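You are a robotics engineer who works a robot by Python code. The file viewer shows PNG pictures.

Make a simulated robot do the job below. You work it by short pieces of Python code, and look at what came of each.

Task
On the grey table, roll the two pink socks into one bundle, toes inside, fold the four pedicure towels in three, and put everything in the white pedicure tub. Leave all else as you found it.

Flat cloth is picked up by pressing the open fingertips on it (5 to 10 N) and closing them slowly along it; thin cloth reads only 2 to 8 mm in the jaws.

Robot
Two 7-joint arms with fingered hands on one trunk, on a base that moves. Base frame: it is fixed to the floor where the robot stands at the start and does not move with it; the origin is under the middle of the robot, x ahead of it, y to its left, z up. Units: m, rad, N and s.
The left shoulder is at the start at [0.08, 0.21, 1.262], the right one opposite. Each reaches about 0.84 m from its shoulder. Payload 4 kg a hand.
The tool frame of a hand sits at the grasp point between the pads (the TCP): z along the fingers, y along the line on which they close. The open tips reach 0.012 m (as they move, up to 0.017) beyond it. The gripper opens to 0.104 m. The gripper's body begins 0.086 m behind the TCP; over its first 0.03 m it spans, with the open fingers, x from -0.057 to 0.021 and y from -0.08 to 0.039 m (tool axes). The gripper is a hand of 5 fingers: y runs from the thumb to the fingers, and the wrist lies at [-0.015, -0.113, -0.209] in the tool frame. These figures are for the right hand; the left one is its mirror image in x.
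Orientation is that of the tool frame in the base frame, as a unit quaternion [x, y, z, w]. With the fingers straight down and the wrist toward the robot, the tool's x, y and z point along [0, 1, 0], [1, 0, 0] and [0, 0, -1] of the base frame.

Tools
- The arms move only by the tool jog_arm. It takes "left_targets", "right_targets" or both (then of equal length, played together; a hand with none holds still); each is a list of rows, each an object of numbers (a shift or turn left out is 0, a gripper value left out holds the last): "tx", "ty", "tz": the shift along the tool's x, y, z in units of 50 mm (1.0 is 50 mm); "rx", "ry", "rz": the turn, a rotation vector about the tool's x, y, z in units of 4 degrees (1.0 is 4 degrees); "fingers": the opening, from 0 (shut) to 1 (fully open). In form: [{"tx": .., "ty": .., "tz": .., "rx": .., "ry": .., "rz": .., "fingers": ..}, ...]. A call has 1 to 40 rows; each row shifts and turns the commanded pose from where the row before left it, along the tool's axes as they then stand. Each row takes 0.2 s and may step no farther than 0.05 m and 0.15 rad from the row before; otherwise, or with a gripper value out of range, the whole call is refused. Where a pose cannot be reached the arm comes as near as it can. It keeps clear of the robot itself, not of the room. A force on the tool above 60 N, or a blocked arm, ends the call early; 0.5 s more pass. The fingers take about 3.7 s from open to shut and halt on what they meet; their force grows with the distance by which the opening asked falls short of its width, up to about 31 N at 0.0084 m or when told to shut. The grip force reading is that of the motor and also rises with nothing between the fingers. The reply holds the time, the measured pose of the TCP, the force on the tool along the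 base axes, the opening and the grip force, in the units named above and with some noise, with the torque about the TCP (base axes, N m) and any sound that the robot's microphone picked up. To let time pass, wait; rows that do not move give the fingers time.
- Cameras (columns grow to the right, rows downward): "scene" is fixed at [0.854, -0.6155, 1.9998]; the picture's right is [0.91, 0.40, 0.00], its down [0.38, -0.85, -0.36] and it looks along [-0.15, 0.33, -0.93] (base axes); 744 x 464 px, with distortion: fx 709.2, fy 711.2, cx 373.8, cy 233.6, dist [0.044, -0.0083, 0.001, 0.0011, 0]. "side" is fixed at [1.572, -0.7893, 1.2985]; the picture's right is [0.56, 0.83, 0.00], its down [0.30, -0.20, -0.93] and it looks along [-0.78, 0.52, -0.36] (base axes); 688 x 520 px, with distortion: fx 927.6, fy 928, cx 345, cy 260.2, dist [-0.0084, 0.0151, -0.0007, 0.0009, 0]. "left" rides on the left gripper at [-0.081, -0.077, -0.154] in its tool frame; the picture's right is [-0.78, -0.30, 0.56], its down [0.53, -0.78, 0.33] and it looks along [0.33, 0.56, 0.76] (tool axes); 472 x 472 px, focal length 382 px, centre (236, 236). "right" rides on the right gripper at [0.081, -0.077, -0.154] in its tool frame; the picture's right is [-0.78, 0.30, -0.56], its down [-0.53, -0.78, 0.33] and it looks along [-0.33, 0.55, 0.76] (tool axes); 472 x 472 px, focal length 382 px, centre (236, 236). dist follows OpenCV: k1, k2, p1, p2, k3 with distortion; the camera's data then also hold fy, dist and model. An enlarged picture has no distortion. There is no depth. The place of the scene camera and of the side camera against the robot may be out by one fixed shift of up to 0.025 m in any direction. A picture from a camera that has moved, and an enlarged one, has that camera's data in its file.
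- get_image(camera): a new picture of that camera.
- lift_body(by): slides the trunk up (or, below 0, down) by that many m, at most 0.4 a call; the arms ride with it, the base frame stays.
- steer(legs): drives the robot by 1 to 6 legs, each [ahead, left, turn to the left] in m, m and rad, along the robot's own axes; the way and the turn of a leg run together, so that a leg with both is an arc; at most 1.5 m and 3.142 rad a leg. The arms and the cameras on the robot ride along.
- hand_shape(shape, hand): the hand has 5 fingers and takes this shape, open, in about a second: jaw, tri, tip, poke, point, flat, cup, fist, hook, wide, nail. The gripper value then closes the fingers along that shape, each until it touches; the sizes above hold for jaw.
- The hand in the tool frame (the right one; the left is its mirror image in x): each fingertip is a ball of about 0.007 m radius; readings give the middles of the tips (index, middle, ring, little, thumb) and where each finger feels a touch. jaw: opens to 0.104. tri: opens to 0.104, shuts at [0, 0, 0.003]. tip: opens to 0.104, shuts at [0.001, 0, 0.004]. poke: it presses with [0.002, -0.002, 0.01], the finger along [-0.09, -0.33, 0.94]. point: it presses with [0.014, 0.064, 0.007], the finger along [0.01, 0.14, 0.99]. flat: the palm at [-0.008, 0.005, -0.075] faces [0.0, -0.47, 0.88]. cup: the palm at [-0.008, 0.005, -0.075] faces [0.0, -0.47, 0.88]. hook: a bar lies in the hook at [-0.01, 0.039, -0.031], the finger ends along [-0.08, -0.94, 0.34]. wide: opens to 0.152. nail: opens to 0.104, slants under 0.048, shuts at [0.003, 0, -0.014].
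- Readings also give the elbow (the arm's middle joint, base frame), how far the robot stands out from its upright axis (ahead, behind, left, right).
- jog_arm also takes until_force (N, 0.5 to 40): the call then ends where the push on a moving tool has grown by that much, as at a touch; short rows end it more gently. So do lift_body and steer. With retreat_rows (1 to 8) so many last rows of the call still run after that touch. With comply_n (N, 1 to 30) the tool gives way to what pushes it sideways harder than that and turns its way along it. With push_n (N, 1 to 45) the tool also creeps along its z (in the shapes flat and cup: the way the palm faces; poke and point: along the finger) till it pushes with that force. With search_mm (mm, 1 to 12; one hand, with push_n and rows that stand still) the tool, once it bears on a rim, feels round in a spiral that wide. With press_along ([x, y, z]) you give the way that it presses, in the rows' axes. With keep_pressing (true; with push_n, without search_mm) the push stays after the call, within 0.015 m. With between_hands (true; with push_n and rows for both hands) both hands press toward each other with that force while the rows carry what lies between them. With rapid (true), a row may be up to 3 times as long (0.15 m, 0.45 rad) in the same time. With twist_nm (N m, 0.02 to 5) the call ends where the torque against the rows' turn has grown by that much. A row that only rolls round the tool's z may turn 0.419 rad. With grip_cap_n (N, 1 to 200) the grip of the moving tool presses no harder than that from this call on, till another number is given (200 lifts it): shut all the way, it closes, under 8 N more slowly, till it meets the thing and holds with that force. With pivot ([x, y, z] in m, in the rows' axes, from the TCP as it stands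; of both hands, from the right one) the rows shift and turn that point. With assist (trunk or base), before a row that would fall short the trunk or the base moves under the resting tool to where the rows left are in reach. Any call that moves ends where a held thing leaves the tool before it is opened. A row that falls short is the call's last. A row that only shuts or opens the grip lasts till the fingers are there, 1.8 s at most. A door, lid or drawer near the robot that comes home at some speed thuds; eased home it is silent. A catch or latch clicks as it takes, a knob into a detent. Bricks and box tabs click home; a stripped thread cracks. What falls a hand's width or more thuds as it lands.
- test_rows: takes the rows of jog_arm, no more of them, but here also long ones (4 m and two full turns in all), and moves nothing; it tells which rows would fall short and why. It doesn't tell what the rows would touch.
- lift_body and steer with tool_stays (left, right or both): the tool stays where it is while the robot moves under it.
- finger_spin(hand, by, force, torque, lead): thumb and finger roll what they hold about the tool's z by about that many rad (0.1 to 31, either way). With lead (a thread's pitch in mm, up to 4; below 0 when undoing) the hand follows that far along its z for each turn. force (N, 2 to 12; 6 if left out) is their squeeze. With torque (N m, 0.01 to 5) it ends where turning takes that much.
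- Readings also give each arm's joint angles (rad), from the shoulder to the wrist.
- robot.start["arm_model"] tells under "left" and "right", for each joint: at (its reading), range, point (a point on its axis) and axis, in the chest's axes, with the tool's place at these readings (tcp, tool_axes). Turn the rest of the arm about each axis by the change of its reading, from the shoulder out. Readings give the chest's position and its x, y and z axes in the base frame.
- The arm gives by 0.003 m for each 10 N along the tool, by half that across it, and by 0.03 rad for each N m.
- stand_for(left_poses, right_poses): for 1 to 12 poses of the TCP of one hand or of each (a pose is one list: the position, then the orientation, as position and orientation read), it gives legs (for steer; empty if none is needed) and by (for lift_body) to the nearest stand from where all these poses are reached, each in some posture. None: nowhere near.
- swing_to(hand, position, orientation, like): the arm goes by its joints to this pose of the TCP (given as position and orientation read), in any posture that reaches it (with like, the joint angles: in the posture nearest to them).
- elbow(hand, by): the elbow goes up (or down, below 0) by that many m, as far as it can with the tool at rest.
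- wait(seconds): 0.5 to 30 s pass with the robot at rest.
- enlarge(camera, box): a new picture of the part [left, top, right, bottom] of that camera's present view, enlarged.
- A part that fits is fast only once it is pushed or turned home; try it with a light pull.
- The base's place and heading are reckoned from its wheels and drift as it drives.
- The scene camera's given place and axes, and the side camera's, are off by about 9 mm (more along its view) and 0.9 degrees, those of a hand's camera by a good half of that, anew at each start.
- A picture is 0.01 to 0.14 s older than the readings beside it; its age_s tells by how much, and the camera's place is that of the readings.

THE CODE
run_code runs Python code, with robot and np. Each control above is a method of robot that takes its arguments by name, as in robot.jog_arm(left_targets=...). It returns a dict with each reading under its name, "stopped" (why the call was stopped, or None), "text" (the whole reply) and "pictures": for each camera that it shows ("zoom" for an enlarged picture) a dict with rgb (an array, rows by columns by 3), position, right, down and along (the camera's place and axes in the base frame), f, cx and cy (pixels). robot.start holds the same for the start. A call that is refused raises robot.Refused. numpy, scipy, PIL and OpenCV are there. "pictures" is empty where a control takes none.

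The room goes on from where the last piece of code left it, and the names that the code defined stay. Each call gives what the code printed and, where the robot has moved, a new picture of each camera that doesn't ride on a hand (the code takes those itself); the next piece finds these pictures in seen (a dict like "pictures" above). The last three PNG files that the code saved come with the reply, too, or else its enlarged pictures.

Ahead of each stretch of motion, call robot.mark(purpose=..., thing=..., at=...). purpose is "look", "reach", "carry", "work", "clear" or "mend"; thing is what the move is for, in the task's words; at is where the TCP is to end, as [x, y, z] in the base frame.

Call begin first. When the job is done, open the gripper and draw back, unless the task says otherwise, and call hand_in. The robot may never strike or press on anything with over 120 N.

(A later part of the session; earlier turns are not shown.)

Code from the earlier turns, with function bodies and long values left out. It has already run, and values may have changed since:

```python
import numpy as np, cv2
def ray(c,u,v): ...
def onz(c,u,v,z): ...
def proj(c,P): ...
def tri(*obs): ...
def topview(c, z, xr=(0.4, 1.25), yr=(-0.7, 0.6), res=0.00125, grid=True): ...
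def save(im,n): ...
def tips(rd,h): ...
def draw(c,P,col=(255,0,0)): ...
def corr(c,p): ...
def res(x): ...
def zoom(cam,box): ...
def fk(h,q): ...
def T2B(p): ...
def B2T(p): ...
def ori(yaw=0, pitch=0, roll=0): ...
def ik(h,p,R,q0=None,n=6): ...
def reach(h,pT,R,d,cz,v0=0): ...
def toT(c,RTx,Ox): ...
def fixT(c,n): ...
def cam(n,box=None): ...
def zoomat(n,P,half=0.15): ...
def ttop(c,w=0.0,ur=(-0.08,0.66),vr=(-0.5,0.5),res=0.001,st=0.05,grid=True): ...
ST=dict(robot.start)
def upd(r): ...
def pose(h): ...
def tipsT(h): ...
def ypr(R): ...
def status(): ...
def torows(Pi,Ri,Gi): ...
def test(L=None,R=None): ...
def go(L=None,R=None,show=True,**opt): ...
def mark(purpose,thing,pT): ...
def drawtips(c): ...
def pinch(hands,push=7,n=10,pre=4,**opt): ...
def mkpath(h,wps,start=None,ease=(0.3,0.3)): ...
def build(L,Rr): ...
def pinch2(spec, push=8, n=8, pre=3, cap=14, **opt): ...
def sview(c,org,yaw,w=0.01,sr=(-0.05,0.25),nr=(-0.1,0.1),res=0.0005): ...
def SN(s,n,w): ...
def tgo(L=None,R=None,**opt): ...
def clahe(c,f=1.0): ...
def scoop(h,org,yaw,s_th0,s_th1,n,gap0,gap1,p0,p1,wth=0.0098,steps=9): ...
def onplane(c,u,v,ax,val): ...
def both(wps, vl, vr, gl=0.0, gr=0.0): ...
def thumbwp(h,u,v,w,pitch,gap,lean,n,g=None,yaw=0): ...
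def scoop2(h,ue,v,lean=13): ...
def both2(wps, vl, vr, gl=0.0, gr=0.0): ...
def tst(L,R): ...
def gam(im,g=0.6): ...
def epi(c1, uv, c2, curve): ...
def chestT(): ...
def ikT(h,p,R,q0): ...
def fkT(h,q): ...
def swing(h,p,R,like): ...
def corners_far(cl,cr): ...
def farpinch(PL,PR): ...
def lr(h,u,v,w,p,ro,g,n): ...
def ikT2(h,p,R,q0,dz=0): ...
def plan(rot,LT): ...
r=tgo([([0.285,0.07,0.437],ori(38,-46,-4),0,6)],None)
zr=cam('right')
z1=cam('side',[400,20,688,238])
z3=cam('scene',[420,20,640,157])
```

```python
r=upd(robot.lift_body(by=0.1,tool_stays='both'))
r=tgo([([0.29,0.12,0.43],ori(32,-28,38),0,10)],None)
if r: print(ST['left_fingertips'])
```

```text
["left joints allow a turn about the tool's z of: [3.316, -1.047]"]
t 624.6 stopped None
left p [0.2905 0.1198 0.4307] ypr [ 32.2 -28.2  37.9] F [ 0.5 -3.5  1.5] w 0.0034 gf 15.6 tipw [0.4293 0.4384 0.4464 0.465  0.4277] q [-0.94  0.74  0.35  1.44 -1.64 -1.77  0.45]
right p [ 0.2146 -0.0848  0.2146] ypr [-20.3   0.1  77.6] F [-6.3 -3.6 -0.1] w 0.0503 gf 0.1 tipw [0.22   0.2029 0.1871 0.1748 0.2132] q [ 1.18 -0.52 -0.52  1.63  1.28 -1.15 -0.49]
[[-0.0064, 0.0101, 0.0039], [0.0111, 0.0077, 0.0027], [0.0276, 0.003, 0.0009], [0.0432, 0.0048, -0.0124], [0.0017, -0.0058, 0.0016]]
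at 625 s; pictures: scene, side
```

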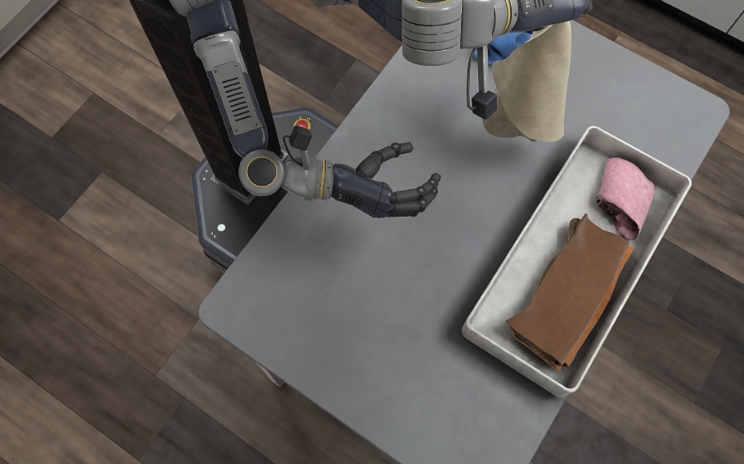

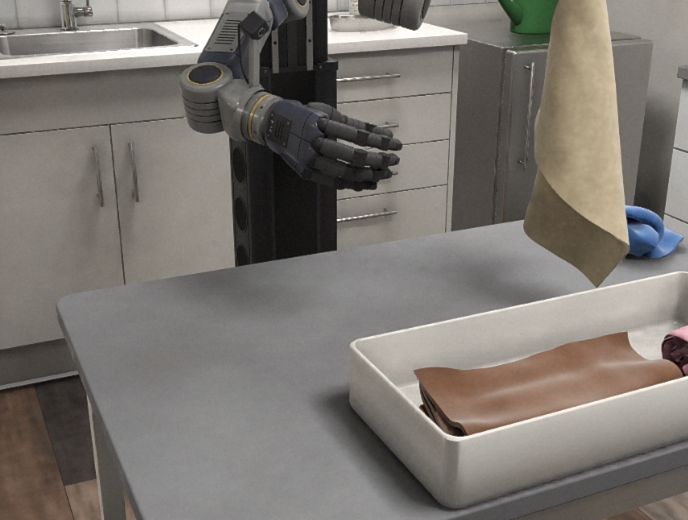

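```python
zr=cam('right'); z1=cam('side',[400,20,688,238]); z3=cam('scene',[420,10,640,147])
save(gam(zr['rgb'],0.8),'b.png');save(z1['rgb'],'a.png');save(z3['rgb'],'c.png')
```

```text
at 626 s; pictures: b.png, a.png, c.png
```

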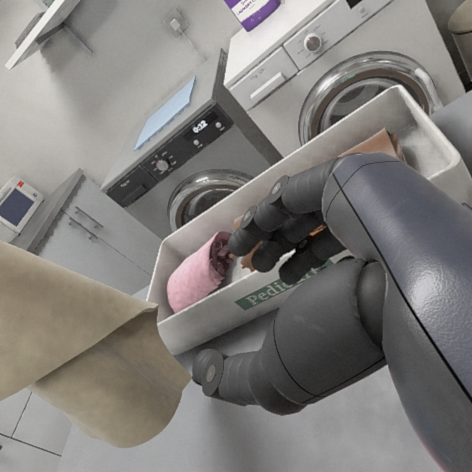

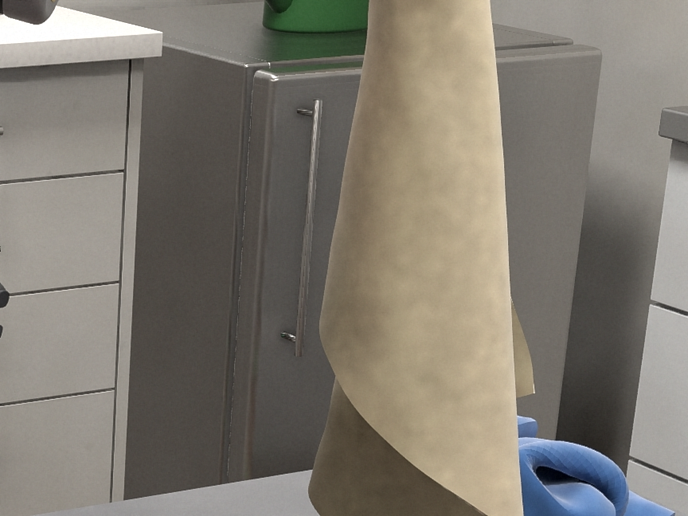

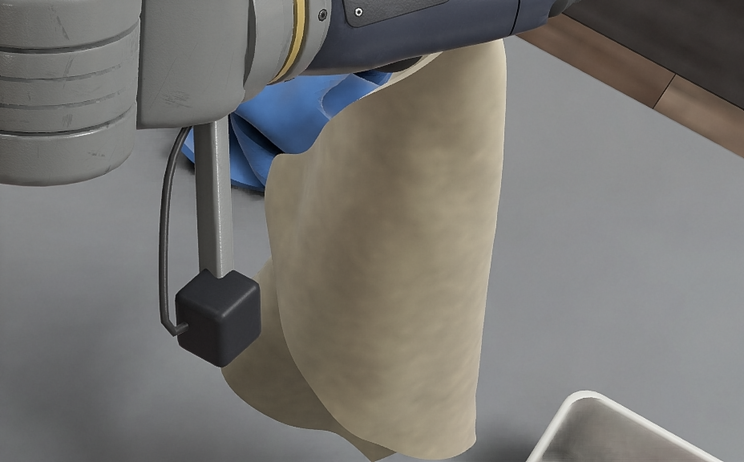

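```python
A=pose('left')[0]
for w in(0.19,0.2,0.21,0.22,0.23):
    p=onz(z3,277,154,w); print(p.round(3),np.linalg.norm(p-A).round(3),proj(zr,p).round(),proj(z1,p).round())
cs=[(277,154),(266,195),(270,250),(281,320),(305,380),(340,425),(400,452),(470,450)]
for uv in[(2,398),(38,380),(80,353),(120,325),(157,306)]: print(epi(zr,uv,z3,cs))
for uv in[(320,340),(340,390),(390,445),(470,505)]: print(epi(z1,uv,z3,cs))
```

```text
[0.213 0.168 0.19 ] 0.257 [[ 16. 444.]] [[393. 283.]]
[0.215 0.161 0.2  ] 0.246 [[ 10. 436.]] [[386. 267.]]
[0.217 0.154 0.21 ] 0.235 [[  4. 426.]] [[379. 250.]]
[0.219 0.147 0.22 ] 0.224 [[ -3. 417.]] [[372. 234.]]
[0.221 0.14  0.23 ] 0.213 [[ -9. 407.]] [[365. 217.]]
(array([0.225, 0.129, 0.229]), 0.0001)
(array([0.237, 0.108, 0.218]), 0.0001)
(array([0.259, 0.086, 0.204]), 0.0002)
(array([0.287, 0.068, 0.188]), 0.0003)
(array([0.341, 0.083, 0.146]), 0.0005)
(array([0.283, 0.071, 0.188]), 0.0)
(array([0.295, 0.076, 0.165]), 0.0)
(array([0.234, 0.158, 0.107]), 0.0001)
(array([0.188, 0.258, 0.042]), 0.0001)
at 626 s; pictures: none, as the robot has not moved
```

```python
z1=cam('side',[480,160,688,317]); z3=cam('scene',[460,70,610,165]); zr=cam('right')
save(z1['rgb'],'a.png');save(z3['rgb'],'c.png'); status()
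```

```text
t 624.6 stopped None
left p [0.2905 0.1198 0.4307] ypr [ 32.2 -28.2  37.9] F [ 0.5 -3.5  1.5] w 0.0034 gf 15.6 tipw [0.4293 0.4384 0.4464 0.465  0.4277] q [-0.94  0.74  0.35  1.44 -1.64 -1.77  0.45]
right p [ 0.2146 -0.0848  0.2146] ypr [-20.3   0.1  77.6] F [-6.3 -3.6 -0.1] w 0.0503 gf 0.1 tipw [0.22   0.2029 0.1871 0.1748 0.2132] q [ 1.18 -0.52 -0.52  1.63  1.28 -1.15 -0.49]
at 629 s; pictures: a.png, c.png
```

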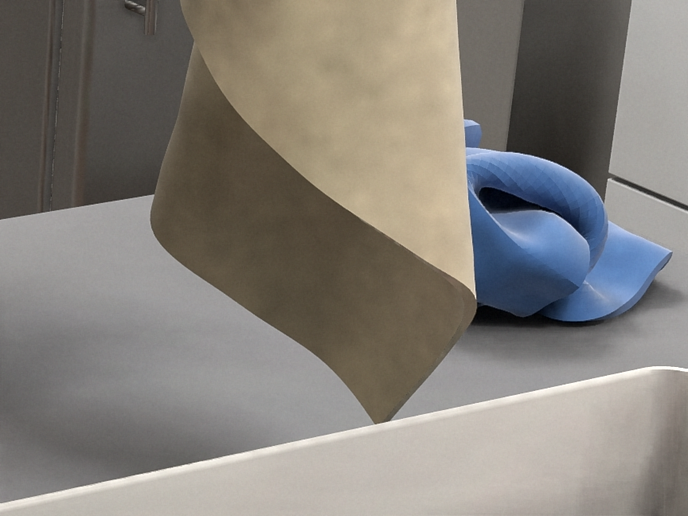

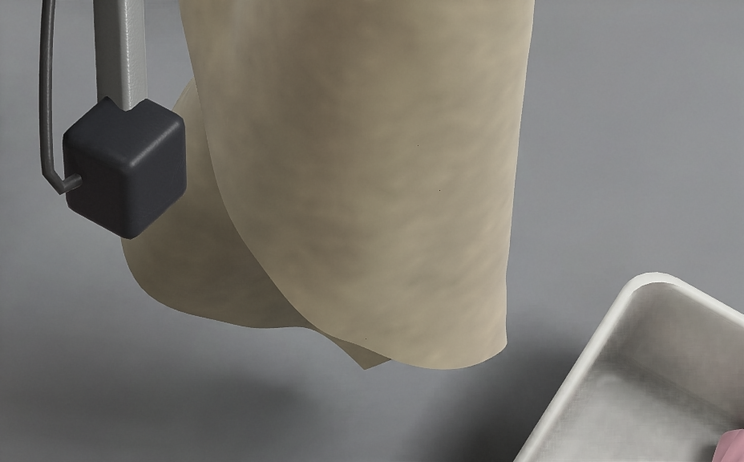

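```python
D,e=tri((z1,381,426),(z3,364,369)); print(D.round(3),e)
print(tri((z1,474,300),(z3,506,345)))
print(tri((z1,152,220),(z3,123,245)))
```

```text
[0.327 0.143 0.033] [0.0005, 0.0005]
(array([0.3693, 0.1417, 0.0976]), [0.0003, 0.0003])
(array([0.2341, 0.1034, 0.0897]), [0.0009, 0.0009])
at 629 s; pictures: none, as the robot has not moved
```

```python
Rh=ori(-58,0,75); th=np.array([0.200,0.108,0.235]); P=th-Rh.apply([0,-0.038,0.003]); print(P)
mark('reach','cream pedicure towel',[0.24,0.07,0.235])
Lw=[([0.31,0.10,0.428],ori(44,-28,38),0,10)]; Rw=[([0.19,-0.01,0.22],ori(-42,0,76),0.55,5),(P,Rh,0.6,6)]
r=tgo(Lw,Rw)
```

```text
[0.2177 0.0742 0.2358]
TEST: right hand would fall short: row 7, 8, 9, 10, 11 (row 7: the arm would meet the robot's body; short by 0.005 m and 0.017 rad; the last pose is in reach with the trunk moved by 0.05 m; with assist the robot looks for a place from which the rows are in reach)
left fingertips at the last pose, as now bent (base frame): [[0.872, 0.013, 1.245], [0.858, 0.019, 1.253], [0.844, 0.023, 1.263], [0.836, 0.023, 1.28], [0.857, 0.007, 1.244]]
right fingertips at the last pose, as now bent (base frame): [[0.784, -0.031, 1.059], [0.78, -0.032, 1.043], [0.772, -0.036, 1.027], [0.759, -0.043, 1.016], [0.755, 0.03, 1.054]]
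at 629 s; pictures: scene, side
```

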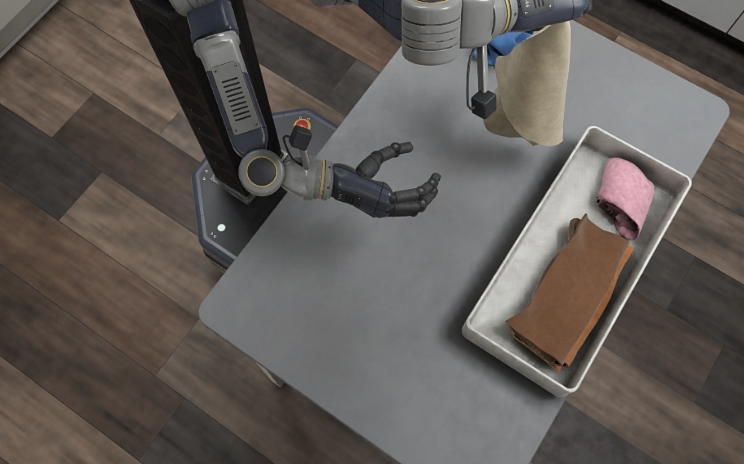

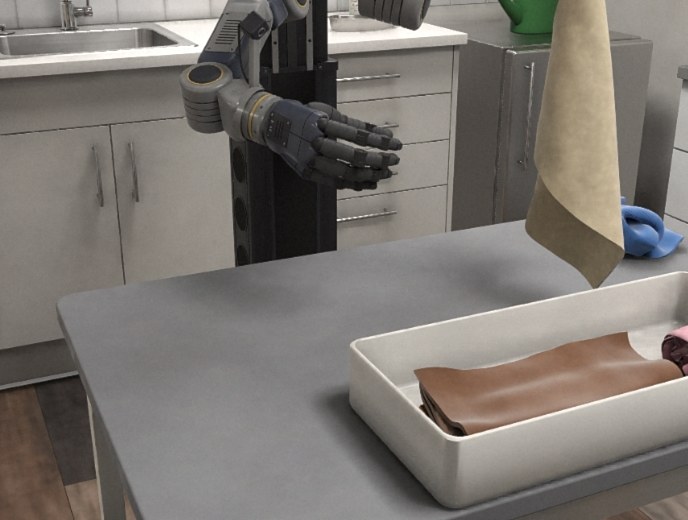

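```python
for LT,yw,ro,pi in[([0.31,0.10,0.428],-50,85,0),([0.32,0.06,0.428],-52,85,0),([0.32,0.06,0.428],-58,90,0),([0.33,0.10,0.428],-58,90,0),([0.32,0.02,0.428],-55,85,0),([0.32,0.06,0.428],-45,80,0)]:
    LT=np.array(LT); Rh=ori(yw,pi,ro); th=LT+[-0.11,0.008,-0.193]; P=th-Rh.apply([0,-0.038,0.003])
    print(LT,yw,ro,end=' '); tst([(LT,ori(42,-28,36),0,10)],[(P+[-0.01,-0.06,-0.01],ori(-38,0,80),0.55,5),(P,Rh,0.6,6)])
print(ST['left_elbow'] if 'left_elbow' in ST else None, B2T(np.array(ST['left_elbow'])), B2T(np.array(ST['right_elbow'])))
```

```text
[0.31  0.1   0.428] -50 85 every row is in reach
[0.32  0.06  0.428] -52 85 every row is in reach
[0.32  0.06  0.428] -58 90 every row is in reach
[0.33  0.1   0.428] -58 90 every row is in reach
[0.32  0.02  0.428] -55 85 every row is in reach
[0.32  0.06  0.428] -45 80 every row is in reach
[0.53, 0.008, 1.176] [-0.0171  0.046   0.3581] [-0.1937 -0.0694  0.3421]
at 633 s; pictures: scene, side
```

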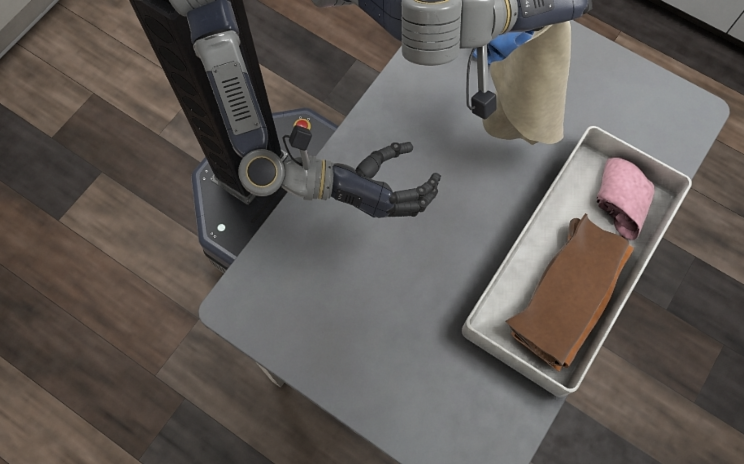

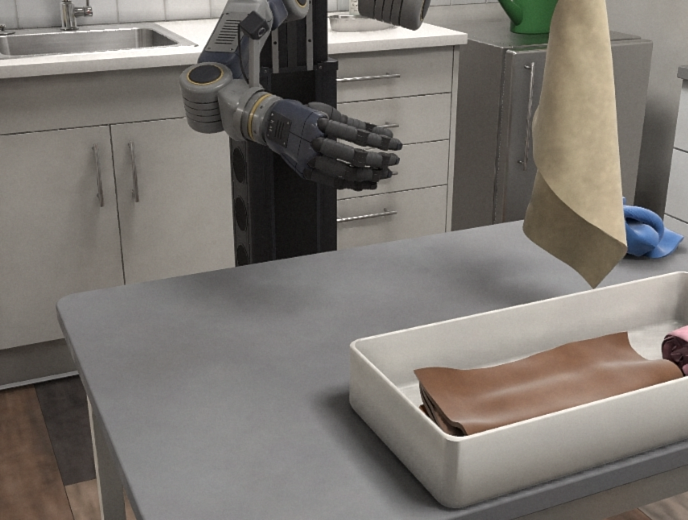

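```python
status()
```

```text
t 624.6 stopped None
left p [0.2905 0.1198 0.4307] ypr [ 32.2 -28.2  37.9] F [ 0.5 -3.5  1.5] w 0.0034 gf 15.6 tipw [0.4293 0.4384 0.4464 0.465  0.4277] q [-0.94  0.74  0.35  1.44 -1.64 -1.77  0.45]
right p [ 0.2146 -0.0848  0.2146] ypr [-20.3   0.1  77.6] F [-6.3 -3.6 -0.1] w 0.0503 gf 0.1 tipw [0.22   0.2029 0.1871 0.1748 0.2132] q [ 1.18 -0.52 -0.52  1.63  1.28 -1.15 -0.49]
at 633 s; pictures: none, as the robot has not moved
```

```python
zs=zoomat('side',[0.28,0.1,0.25],0.25); zc=zoomat('scene',[0.28,0.1,0.25],0.25); cr=cam('right'); cl=cam('left')
save(zs['rgb'],'a.png'); save(zc['rgb'],'b.png'); save(gam(np.hstack([cl['rgb'],cr['rgb']]),0.7),'c.png')
print(zs['rgb'].shape, zc['rgb'].shape)
```

```text
(516, 688, 3) (462, 744, 3)
at 635 s; pictures: a.png, b.png, c.png
```

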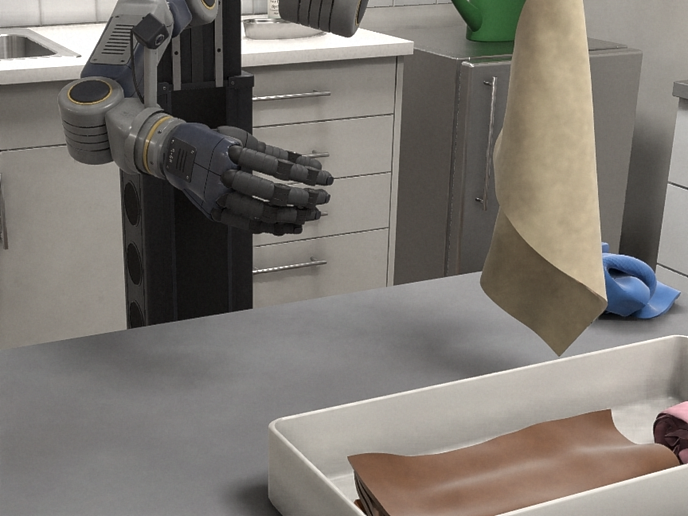

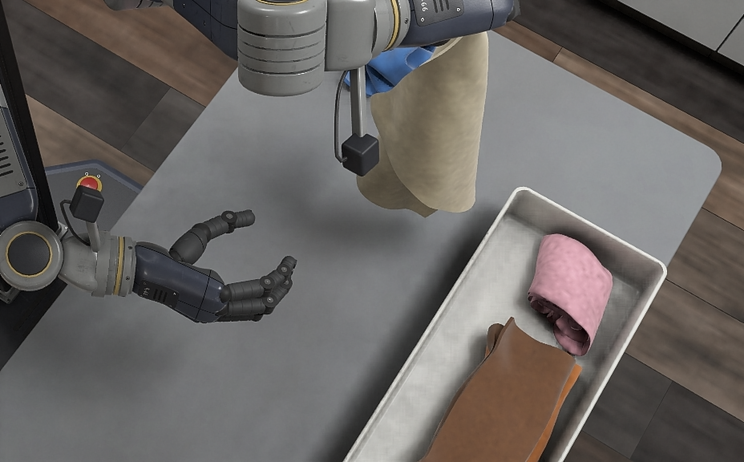

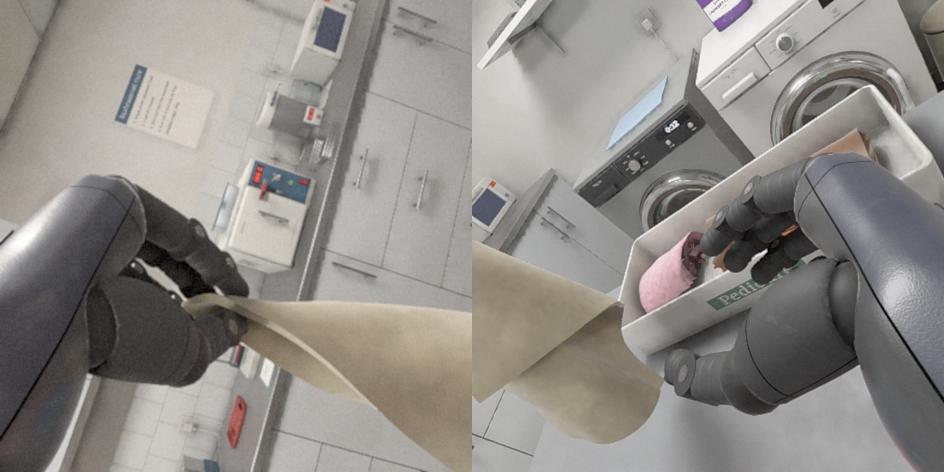

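```python
LT=np.array([0.32,0.06,0.428]); Rh=ori(-55,0,88); th=LT+[-0.11,0.008,-0.193]
P=th-Rh.apply([0,-0.038,0.003])
print(P)
mark('reach','cream pedicure towel',P)
r=tgo([(LT,ori(42,-28,36),0.,10)],[(P+[-0.01,-0.06,-0.01],ori(-38,0,80),0.55,5),(P,Rh,0.6,5)])
import time
if r:
    upd(robot.wait(seconds=2))
    zs=zoomat('side',[0.26,0.06,0.25],0.2); zc=zoomat('scene',[0.26,0.06,0.25],0.2); cr=cam('right'); cl=cam('left')
    save(zs['rgb'],'a.png'); save(zc['rgb'],'b.png'); save(gam(np.hstack([cl['rgb'],cr['rgb']]),0.7),'c.png')
    print(tipsT('right').round(3))
```

```text
[0.2293 0.0352 0.2351]
["left joints allow a turn about the tool's z of: [2.793, -0.349]", "right joints allow a turn about the tool's z of: [0.175, -2.094]"]
t 637.4 stopped None
left p [0.3196 0.0608 0.4284] ypr [ 41.8 -27.9  36.1] F [ 0.6 -3.2  0.2] w 0.0034 gf 14.9 tipw [0.427  0.4358 0.4435 0.4619 0.4254] q [-0.92  1.    0.4   0.96 -1.72 -1.9   0.74]
right p [0.23   0.0359 0.2361] ypr [-55.    0.1  87.9] F [-5.  -1.6 -4.6] w 0.0615 gf 0.1 tipw [0.2422 0.2246 0.2087 0.1931 0.2359] q [ 1.4  -1.1  -0.57  1.35  1.95 -0.96 -1.51]
[[ 0.255  0.008  0.242]
 [ 0.255  0.007  0.225]
 [ 0.251  0.004  0.209]
 [ 0.243 -0.005  0.193]
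 [ 0.209  0.07   0.236]]
at 639 s; pictures: scene, side, a.png, b.png, c.png
```

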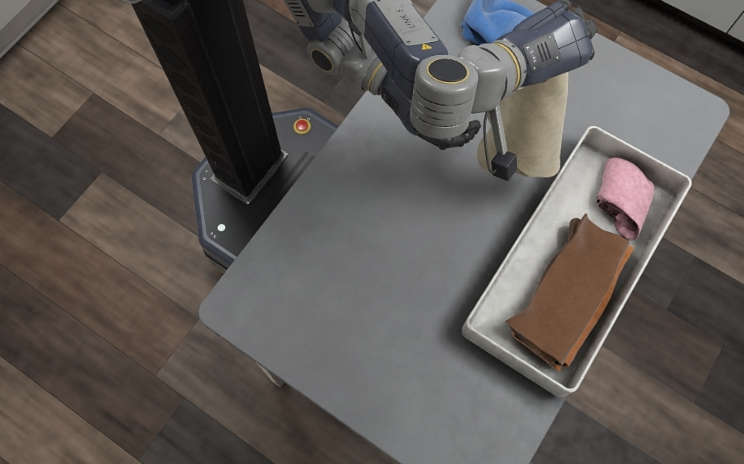

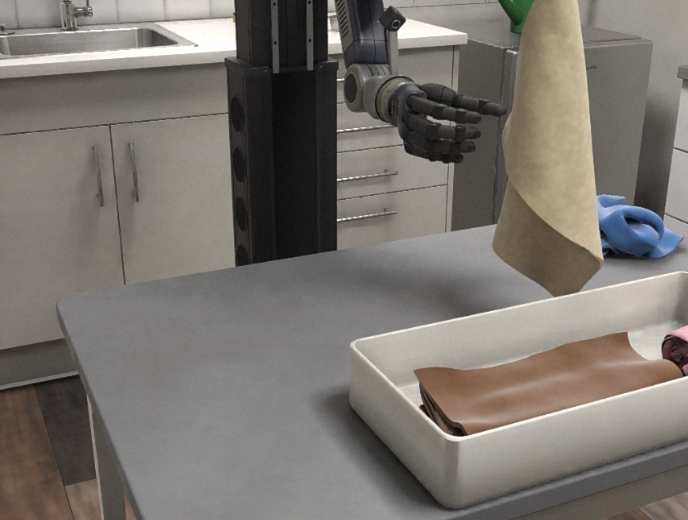

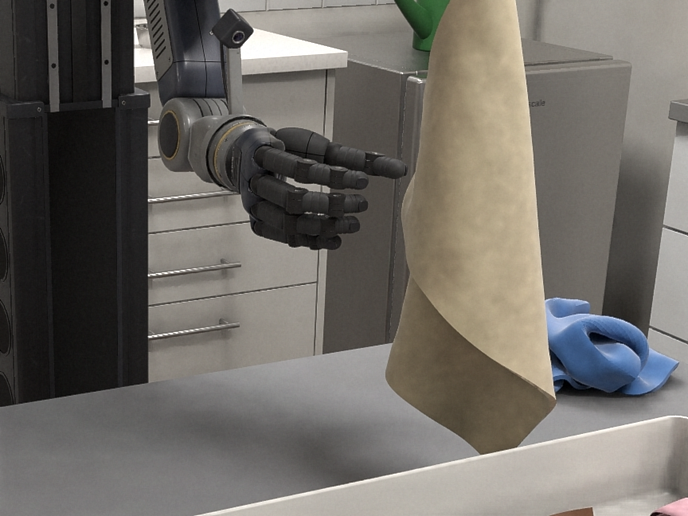

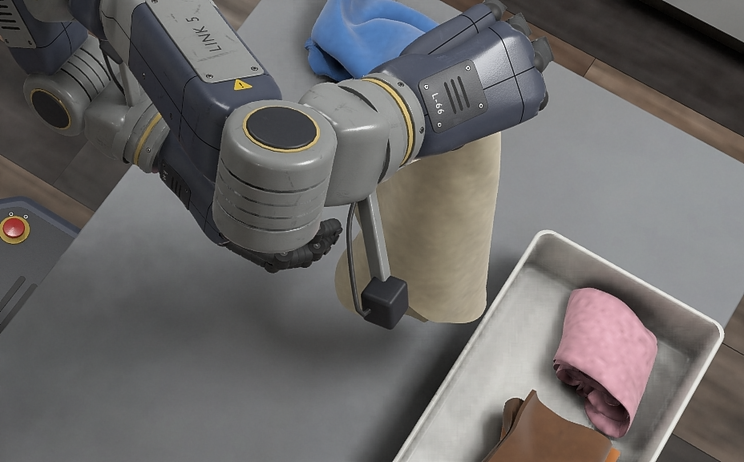

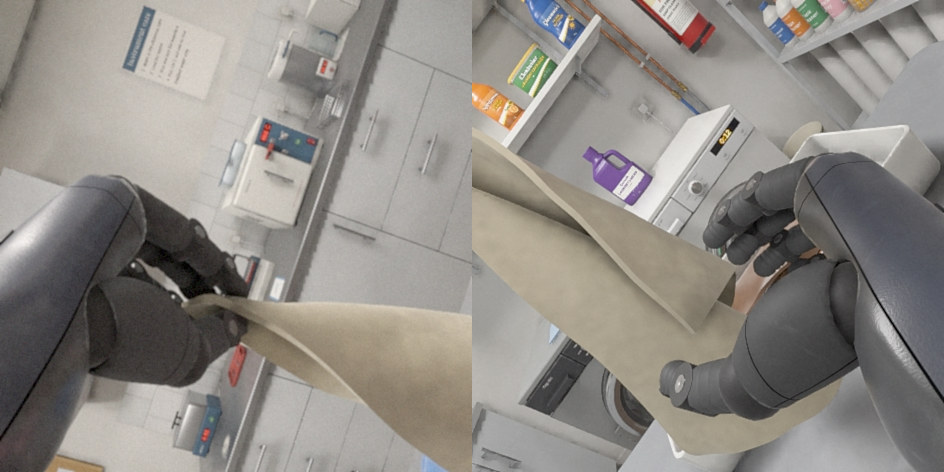

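```python
zr=cam('right',[60,180,300,420]); zs2=zoomat('side',[0.25,0.08,0.225],0.07)
save(gam(zr['rgb'],0.8),'a.png'); save(zs2['rgb'],'b.png')
print(zr['position'].round(3), zr['rgb'].shape)
o,d=ray(cr,221,333)
for t in np.arange(0.16,0.30,0.02):
    p=o+d*t; print(round(t,2),p.round(3),proj(zs2,p).round(0), round(np.linalg.norm(p-pose('left')[0]),3))
print(proj(zs2,tipsT('right')).round(0), proj(zr,tipsT('right')).round(0))
```

```text
[0.062 0.011 0.323] (472, 472, 3)
0.16 [0.2   0.043 0.25 ] [[133. 141.]] 0.215
0.18 [0.218 0.047 0.241] [[179. 186.]] 0.213
0.2 [0.235 0.051 0.232] [[226. 232.]] 0.214
0.22 [0.253 0.056 0.223] [[273. 278.]] 0.216
0.24 [0.27  0.06  0.214] [[322. 325.]] 0.22
0.26 [0.287 0.064 0.205] [[372. 374.]] 0.226
0.28 [0.305 0.068 0.196] [[422. 423.]] 0.233
[[128. 226.]
 [120. 293.]
 [101. 350.]
 [ 50. 406.]
 [230. 192.]] [[360. 124.]
 [408. 155.]
 [458. 180.]
 [528. 188.]
 [288. 409.]]
at 641 s; pictures: a.png, b.png
```

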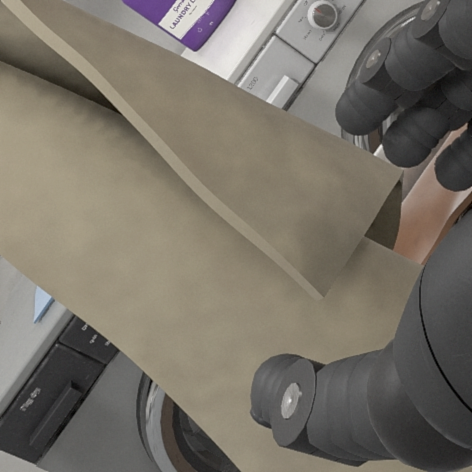

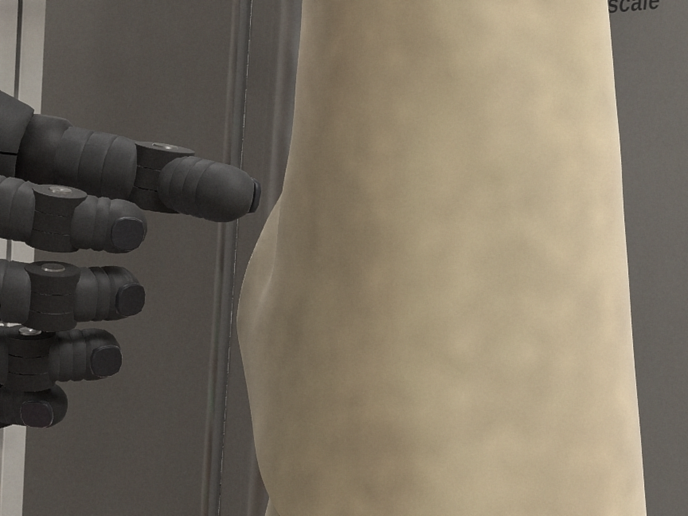

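```python
cr0=cr; zr0=zr
P1=np.array([0.246,0.049,0.240])
mark('reach','cream pedicure towel',[0.27,0.052,0.242])
r=tgo(None,[(P1,ori(-55,0,88),0.62,3)])
cr=cam('right'); zr=cam('right',[60,180,300,420]); zs2=zoomat('side',[0.25,0.08,0.225],0.07)
save(gam(zr['rgb'],0.8),'a.png'); save(zs2['rgb'],'b.png')
print(tipsT('right').round(3))
```

```text
["right joints allow a turn about the tool's z of: [0.349, -2.094]"]
t 642.4 stopped None
left p [0.3196 0.061  0.4282] ypr [ 41.7 -28.1  36.1] F [ 0.4 -2.6  0.4] w 0.0034 gf 15.3 tipw [0.4268 0.4356 0.4433 0.4617 0.4252] q [-0.92  1.    0.4   0.96 -1.72 -1.9   0.74]
right p [0.2457 0.0492 0.2396] ypr [-55.1  -0.2  88. ] F [-5.5 -1.2 -2.6] w 0.0636 gf 0.0 tipw [0.2457 0.2286 0.2117 0.1969 0.2393] q [ 1.4  -1.08 -0.66  1.3   2.04 -0.9  -1.6 ]
[[0.271 0.019 0.246]
 [0.271 0.019 0.229]
 [0.267 0.016 0.212]
 [0.258 0.008 0.197]
 [0.225 0.083 0.239]]
at 642 s; pictures: scene, side, a.png, b.png
```

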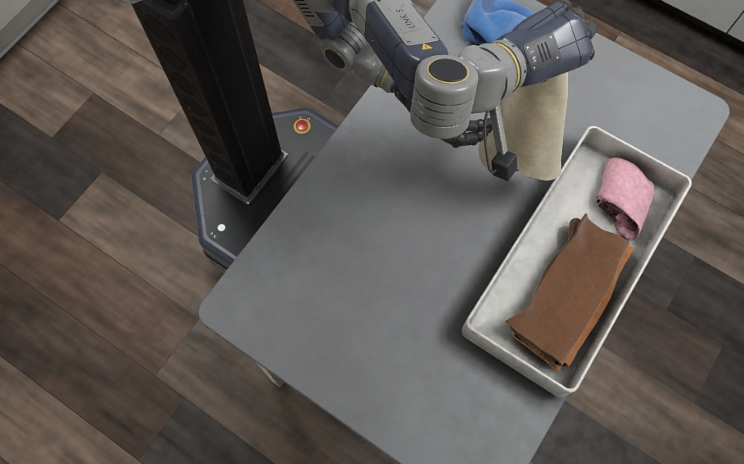

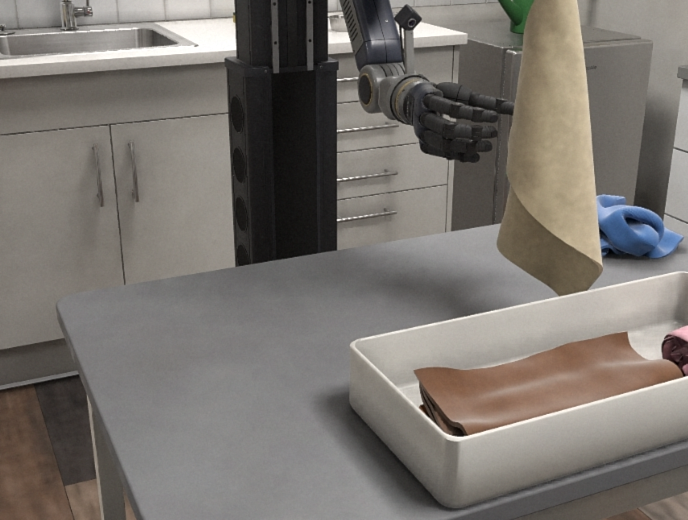

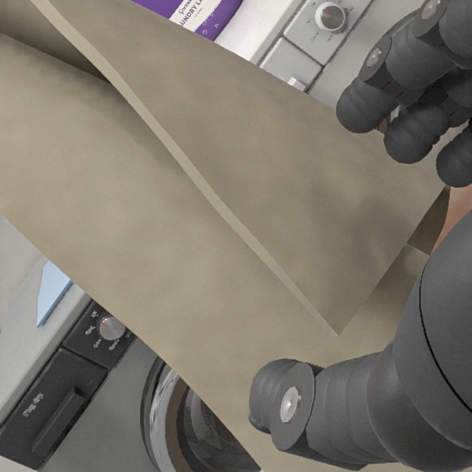

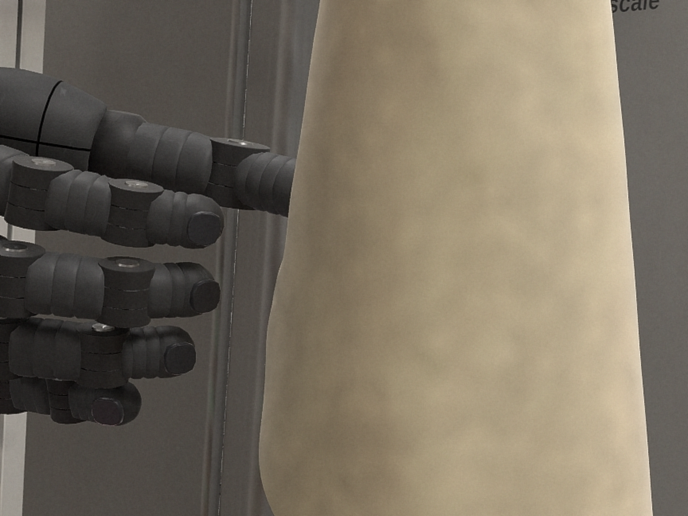

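```python
import time
ims=[]
for i in range(4):
    time.sleep(0.8)
    zr=cam('right',[60,180,300,420]); zs2=zoomat('side',[0.25,0.08,0.225],0.07)
    ims.append((zr,zs2))
save(np.hstack([cv2.resize(gam(a['rgb'],0.8),(354,354)) for a,b in ims]),'a.png')
save(np.hstack([cv2.resize(b['rgb'],(344,258)) for a,b in ims]),'b.png')
o,d=ray(zr,337,333)
for t in np.arange(0.16,0.26,0.02):
    p=o+d*t; print(round(t,2),p.round(3),proj(zs2,p).round(0), round(np.linalg.norm(p-pose('left')[0]),3))
print(zs2['along'])
```

```text
0.16 [0.212 0.06  0.248] [[208. 153.]] 0.21
0.18 [0.229 0.064 0.238] [[254. 200.]] 0.21
0.2 [0.246 0.068 0.228] [[301. 248.]] 0.213
0.22 [0.263 0.072 0.219] [[349. 297.]] 0.217
0.24 [0.28  0.077 0.209] [[398. 347.]] 0.224
[-0.844   0.3896 -0.3688]
at 644 s; pictures: a.png, b.png
```

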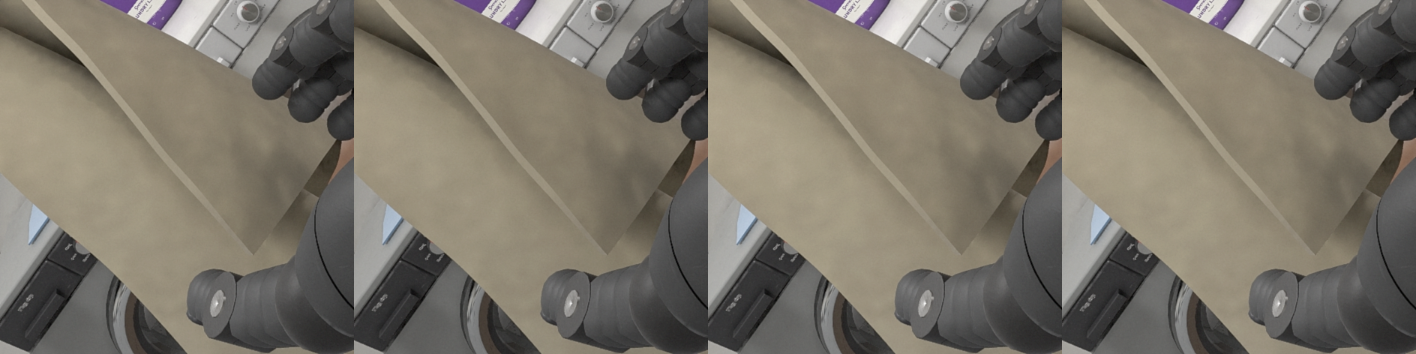

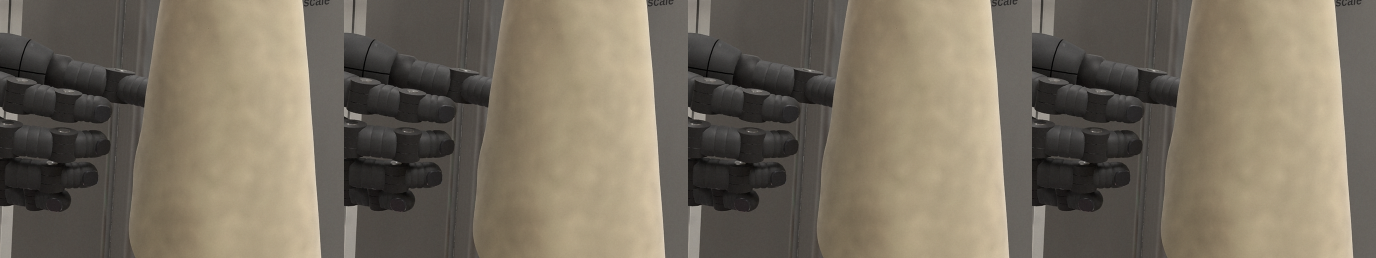

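```python
cr=cam('right'); cl=cam('left'); zs=zoomat('side',[0.29,0.07,0.22],0.22)
for px in [(337,333),(280,272),(215,205),(170,147),(125,90),(40,0)]:
    o,d=ray(zr,*px)
    print(px,[ (o+d*t).round(3).tolist() for t in (0.19,0.205,0.22)])
im=gam(cr['rgb'],0.8).copy(); im=cv2.resize(im,(944,944),interpolation=cv2.INTER_CUBIC)
save(im,'a.png'); save(zs['rgb'],'b.png'); save(cv2.resize(gam(cl['rgb'],0.8),(708,708)),'c.png')
print(cl['position'].round(3),cr['position'].round(3))
```

```text
(337, 333) [[0.238, 0.066, 0.233], [0.25, 0.069, 0.226], [0.263, 0.072, 0.219]]
(280, 272) [[0.247, 0.062, 0.251], [0.261, 0.065, 0.245], [0.274, 0.068, 0.239]]
(215, 205) [[0.256, 0.058, 0.271], [0.27, 0.061, 0.267], [0.284, 0.064, 0.263]]
(170, 147) [[0.261, 0.053, 0.288], [0.276, 0.055, 0.285], [0.29, 0.057, 0.282]]
(125, 90) [[0.264, 0.048, 0.304], [0.279, 0.049, 0.302], [0.294, 0.051, 0.301]]
(40, 0) [[0.266, 0.041, 0.332], [0.281, 0.042, 0.332], [0.296, 0.043, 0.332]]
[ 0.347 -0.125  0.46 ] [0.077 0.026 0.326]
at 644 s; pictures: a.png, b.png, c.png
```

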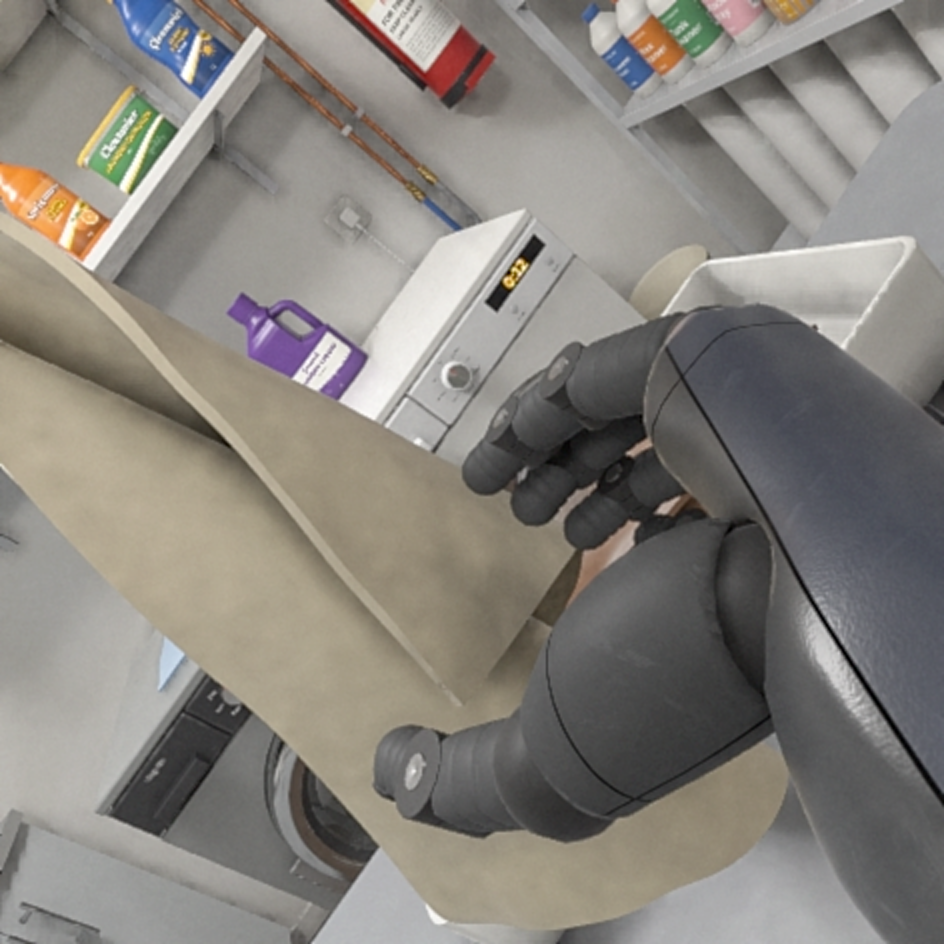

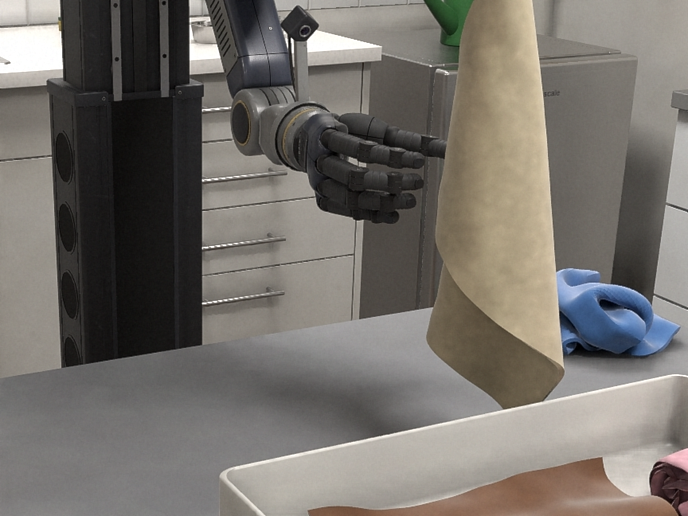

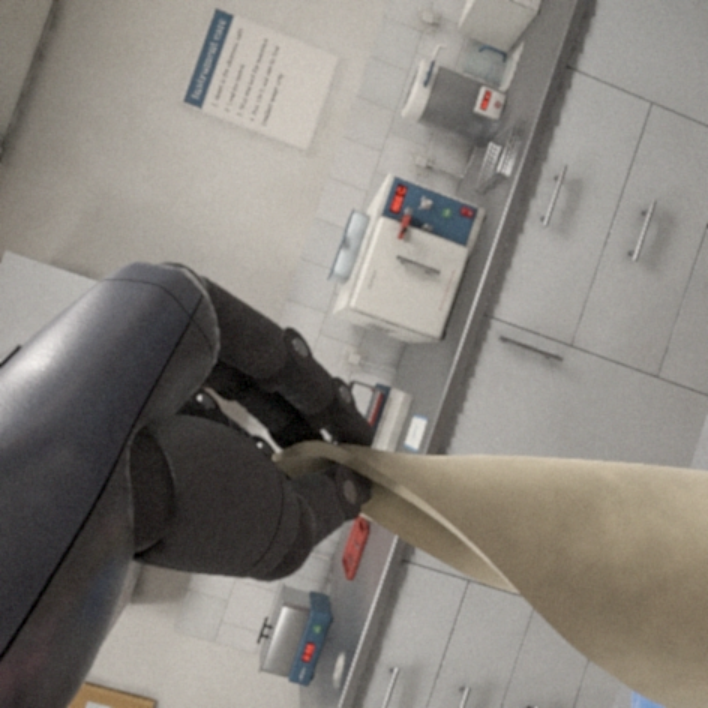

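```python
Rh=ori(-55,0,88)
def bythumb(th,R,g,n): return (np.array(th)-R.apply([0,-(g*0.104/2+0.0072),0.003]),R,g,n)
W=[bythumb([0.256,0.087,0.252],Rh,0.74,3),bythumb([0.284,0.080,0.256],Rh,0.72,3)]
print(W[-1][0])
mark('reach','cream pedicure towel',W[-1][0])
r=tgo(None,W)
cr=cam('right'); zr=cam('right',[60,180,340,460]); zs2=zoomat('side',[0.29,0.06,0.24],0.09)
save(gam(zr['rgb'],0.8),'a.png'); save(zs2['rgb'],'b.png')
print(tipsT('right').round(3))
```

```text
[0.3071 0.0417 0.2561]
["right joints allow a turn about the tool's z of: [0.175, -1.571]"]
t 645.7 stopped None
left p [0.3195 0.0609 0.4282] ypr [ 41.7 -28.1  36.1] F [ 0.6 -2.4  0.7] w 0.0034 gf 14.2 tipw [0.4268 0.4356 0.4433 0.4617 0.4252] q [-0.92  1.    0.4   0.96 -1.72 -1.9   0.74]
right p [0.3068 0.0408 0.2565] ypr [-55.1  -0.2  88. ] F [-6.6 -2.3 -3.4] w 0.0745 gf 0.1 tipw [0.2621 0.2461 0.2283 0.2141 0.2562] q [ 1.49 -1.01 -0.87  1.28  2.07 -0.72 -1.59]
[[ 0.336  0.007  0.262]
 [ 0.335  0.008  0.246]
 [ 0.332  0.003  0.228]
 [ 0.321 -0.005  0.214]
 [ 0.284  0.079  0.256]]
at 646 s; pictures: scene, side, a.png, b.png
```

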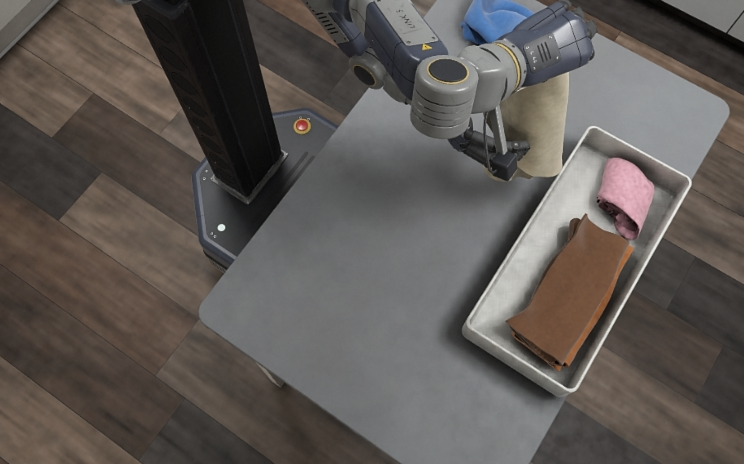

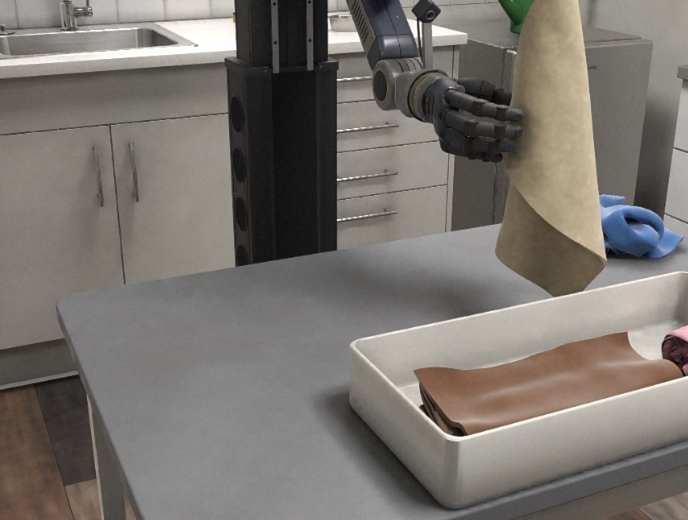

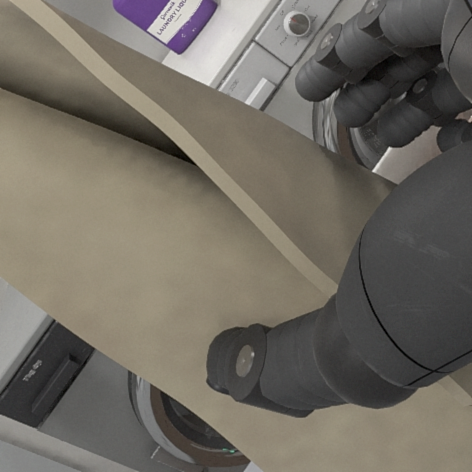

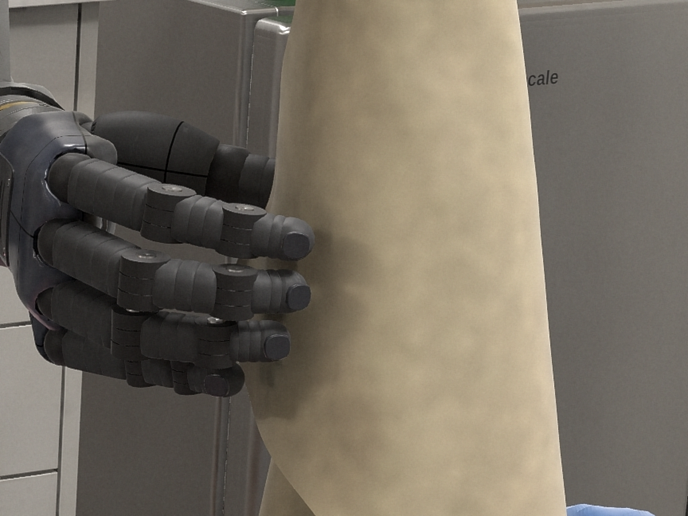

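```python
zprev=ims[-1][0]
curve_prev=[(40,0),(125,90),(170,147),(215,205),(280,272),(337,333)]
p,R=pose('right')
for uv in [(110,78),(175,130),(240,195),(290,250),(330,290)]:
    q,e=epi(zr,uv,zprev,curve_prev); print(uv,q,e,'tool',R.inv().apply(q-p).round(3))
print(tri((zr,468,403),(zprev,337,333)))
save(cv2.resize(gam(cr['rgb'],0.8),(944,944),interpolation=cv2.INTER_CUBIC),'a.png')
```

```text
(110, 78) [-4.333 -0.504  0.886] 0.0008 tool [ 0.497 -2.205 -4.136]
(175, 130) [-0.137 -0.018  0.412] 0.0 tool [ 0.143 -0.205 -0.403]
(240, 195) [-0.154 -0.031  0.46 ] 0.0012 tool [ 0.19  -0.204 -0.426]
(290, 250) [0.168 0.028 0.328] 0.005 tool [ 0.068 -0.069 -0.124]
(330, 290) [0.163 0.028 0.328] 0.005 tool [ 0.067 -0.072 -0.128]
(array([0.2377, 0.0554, 0.234 ]), [0.0103, 0.0103])
at 646 s; pictures: a.png
```

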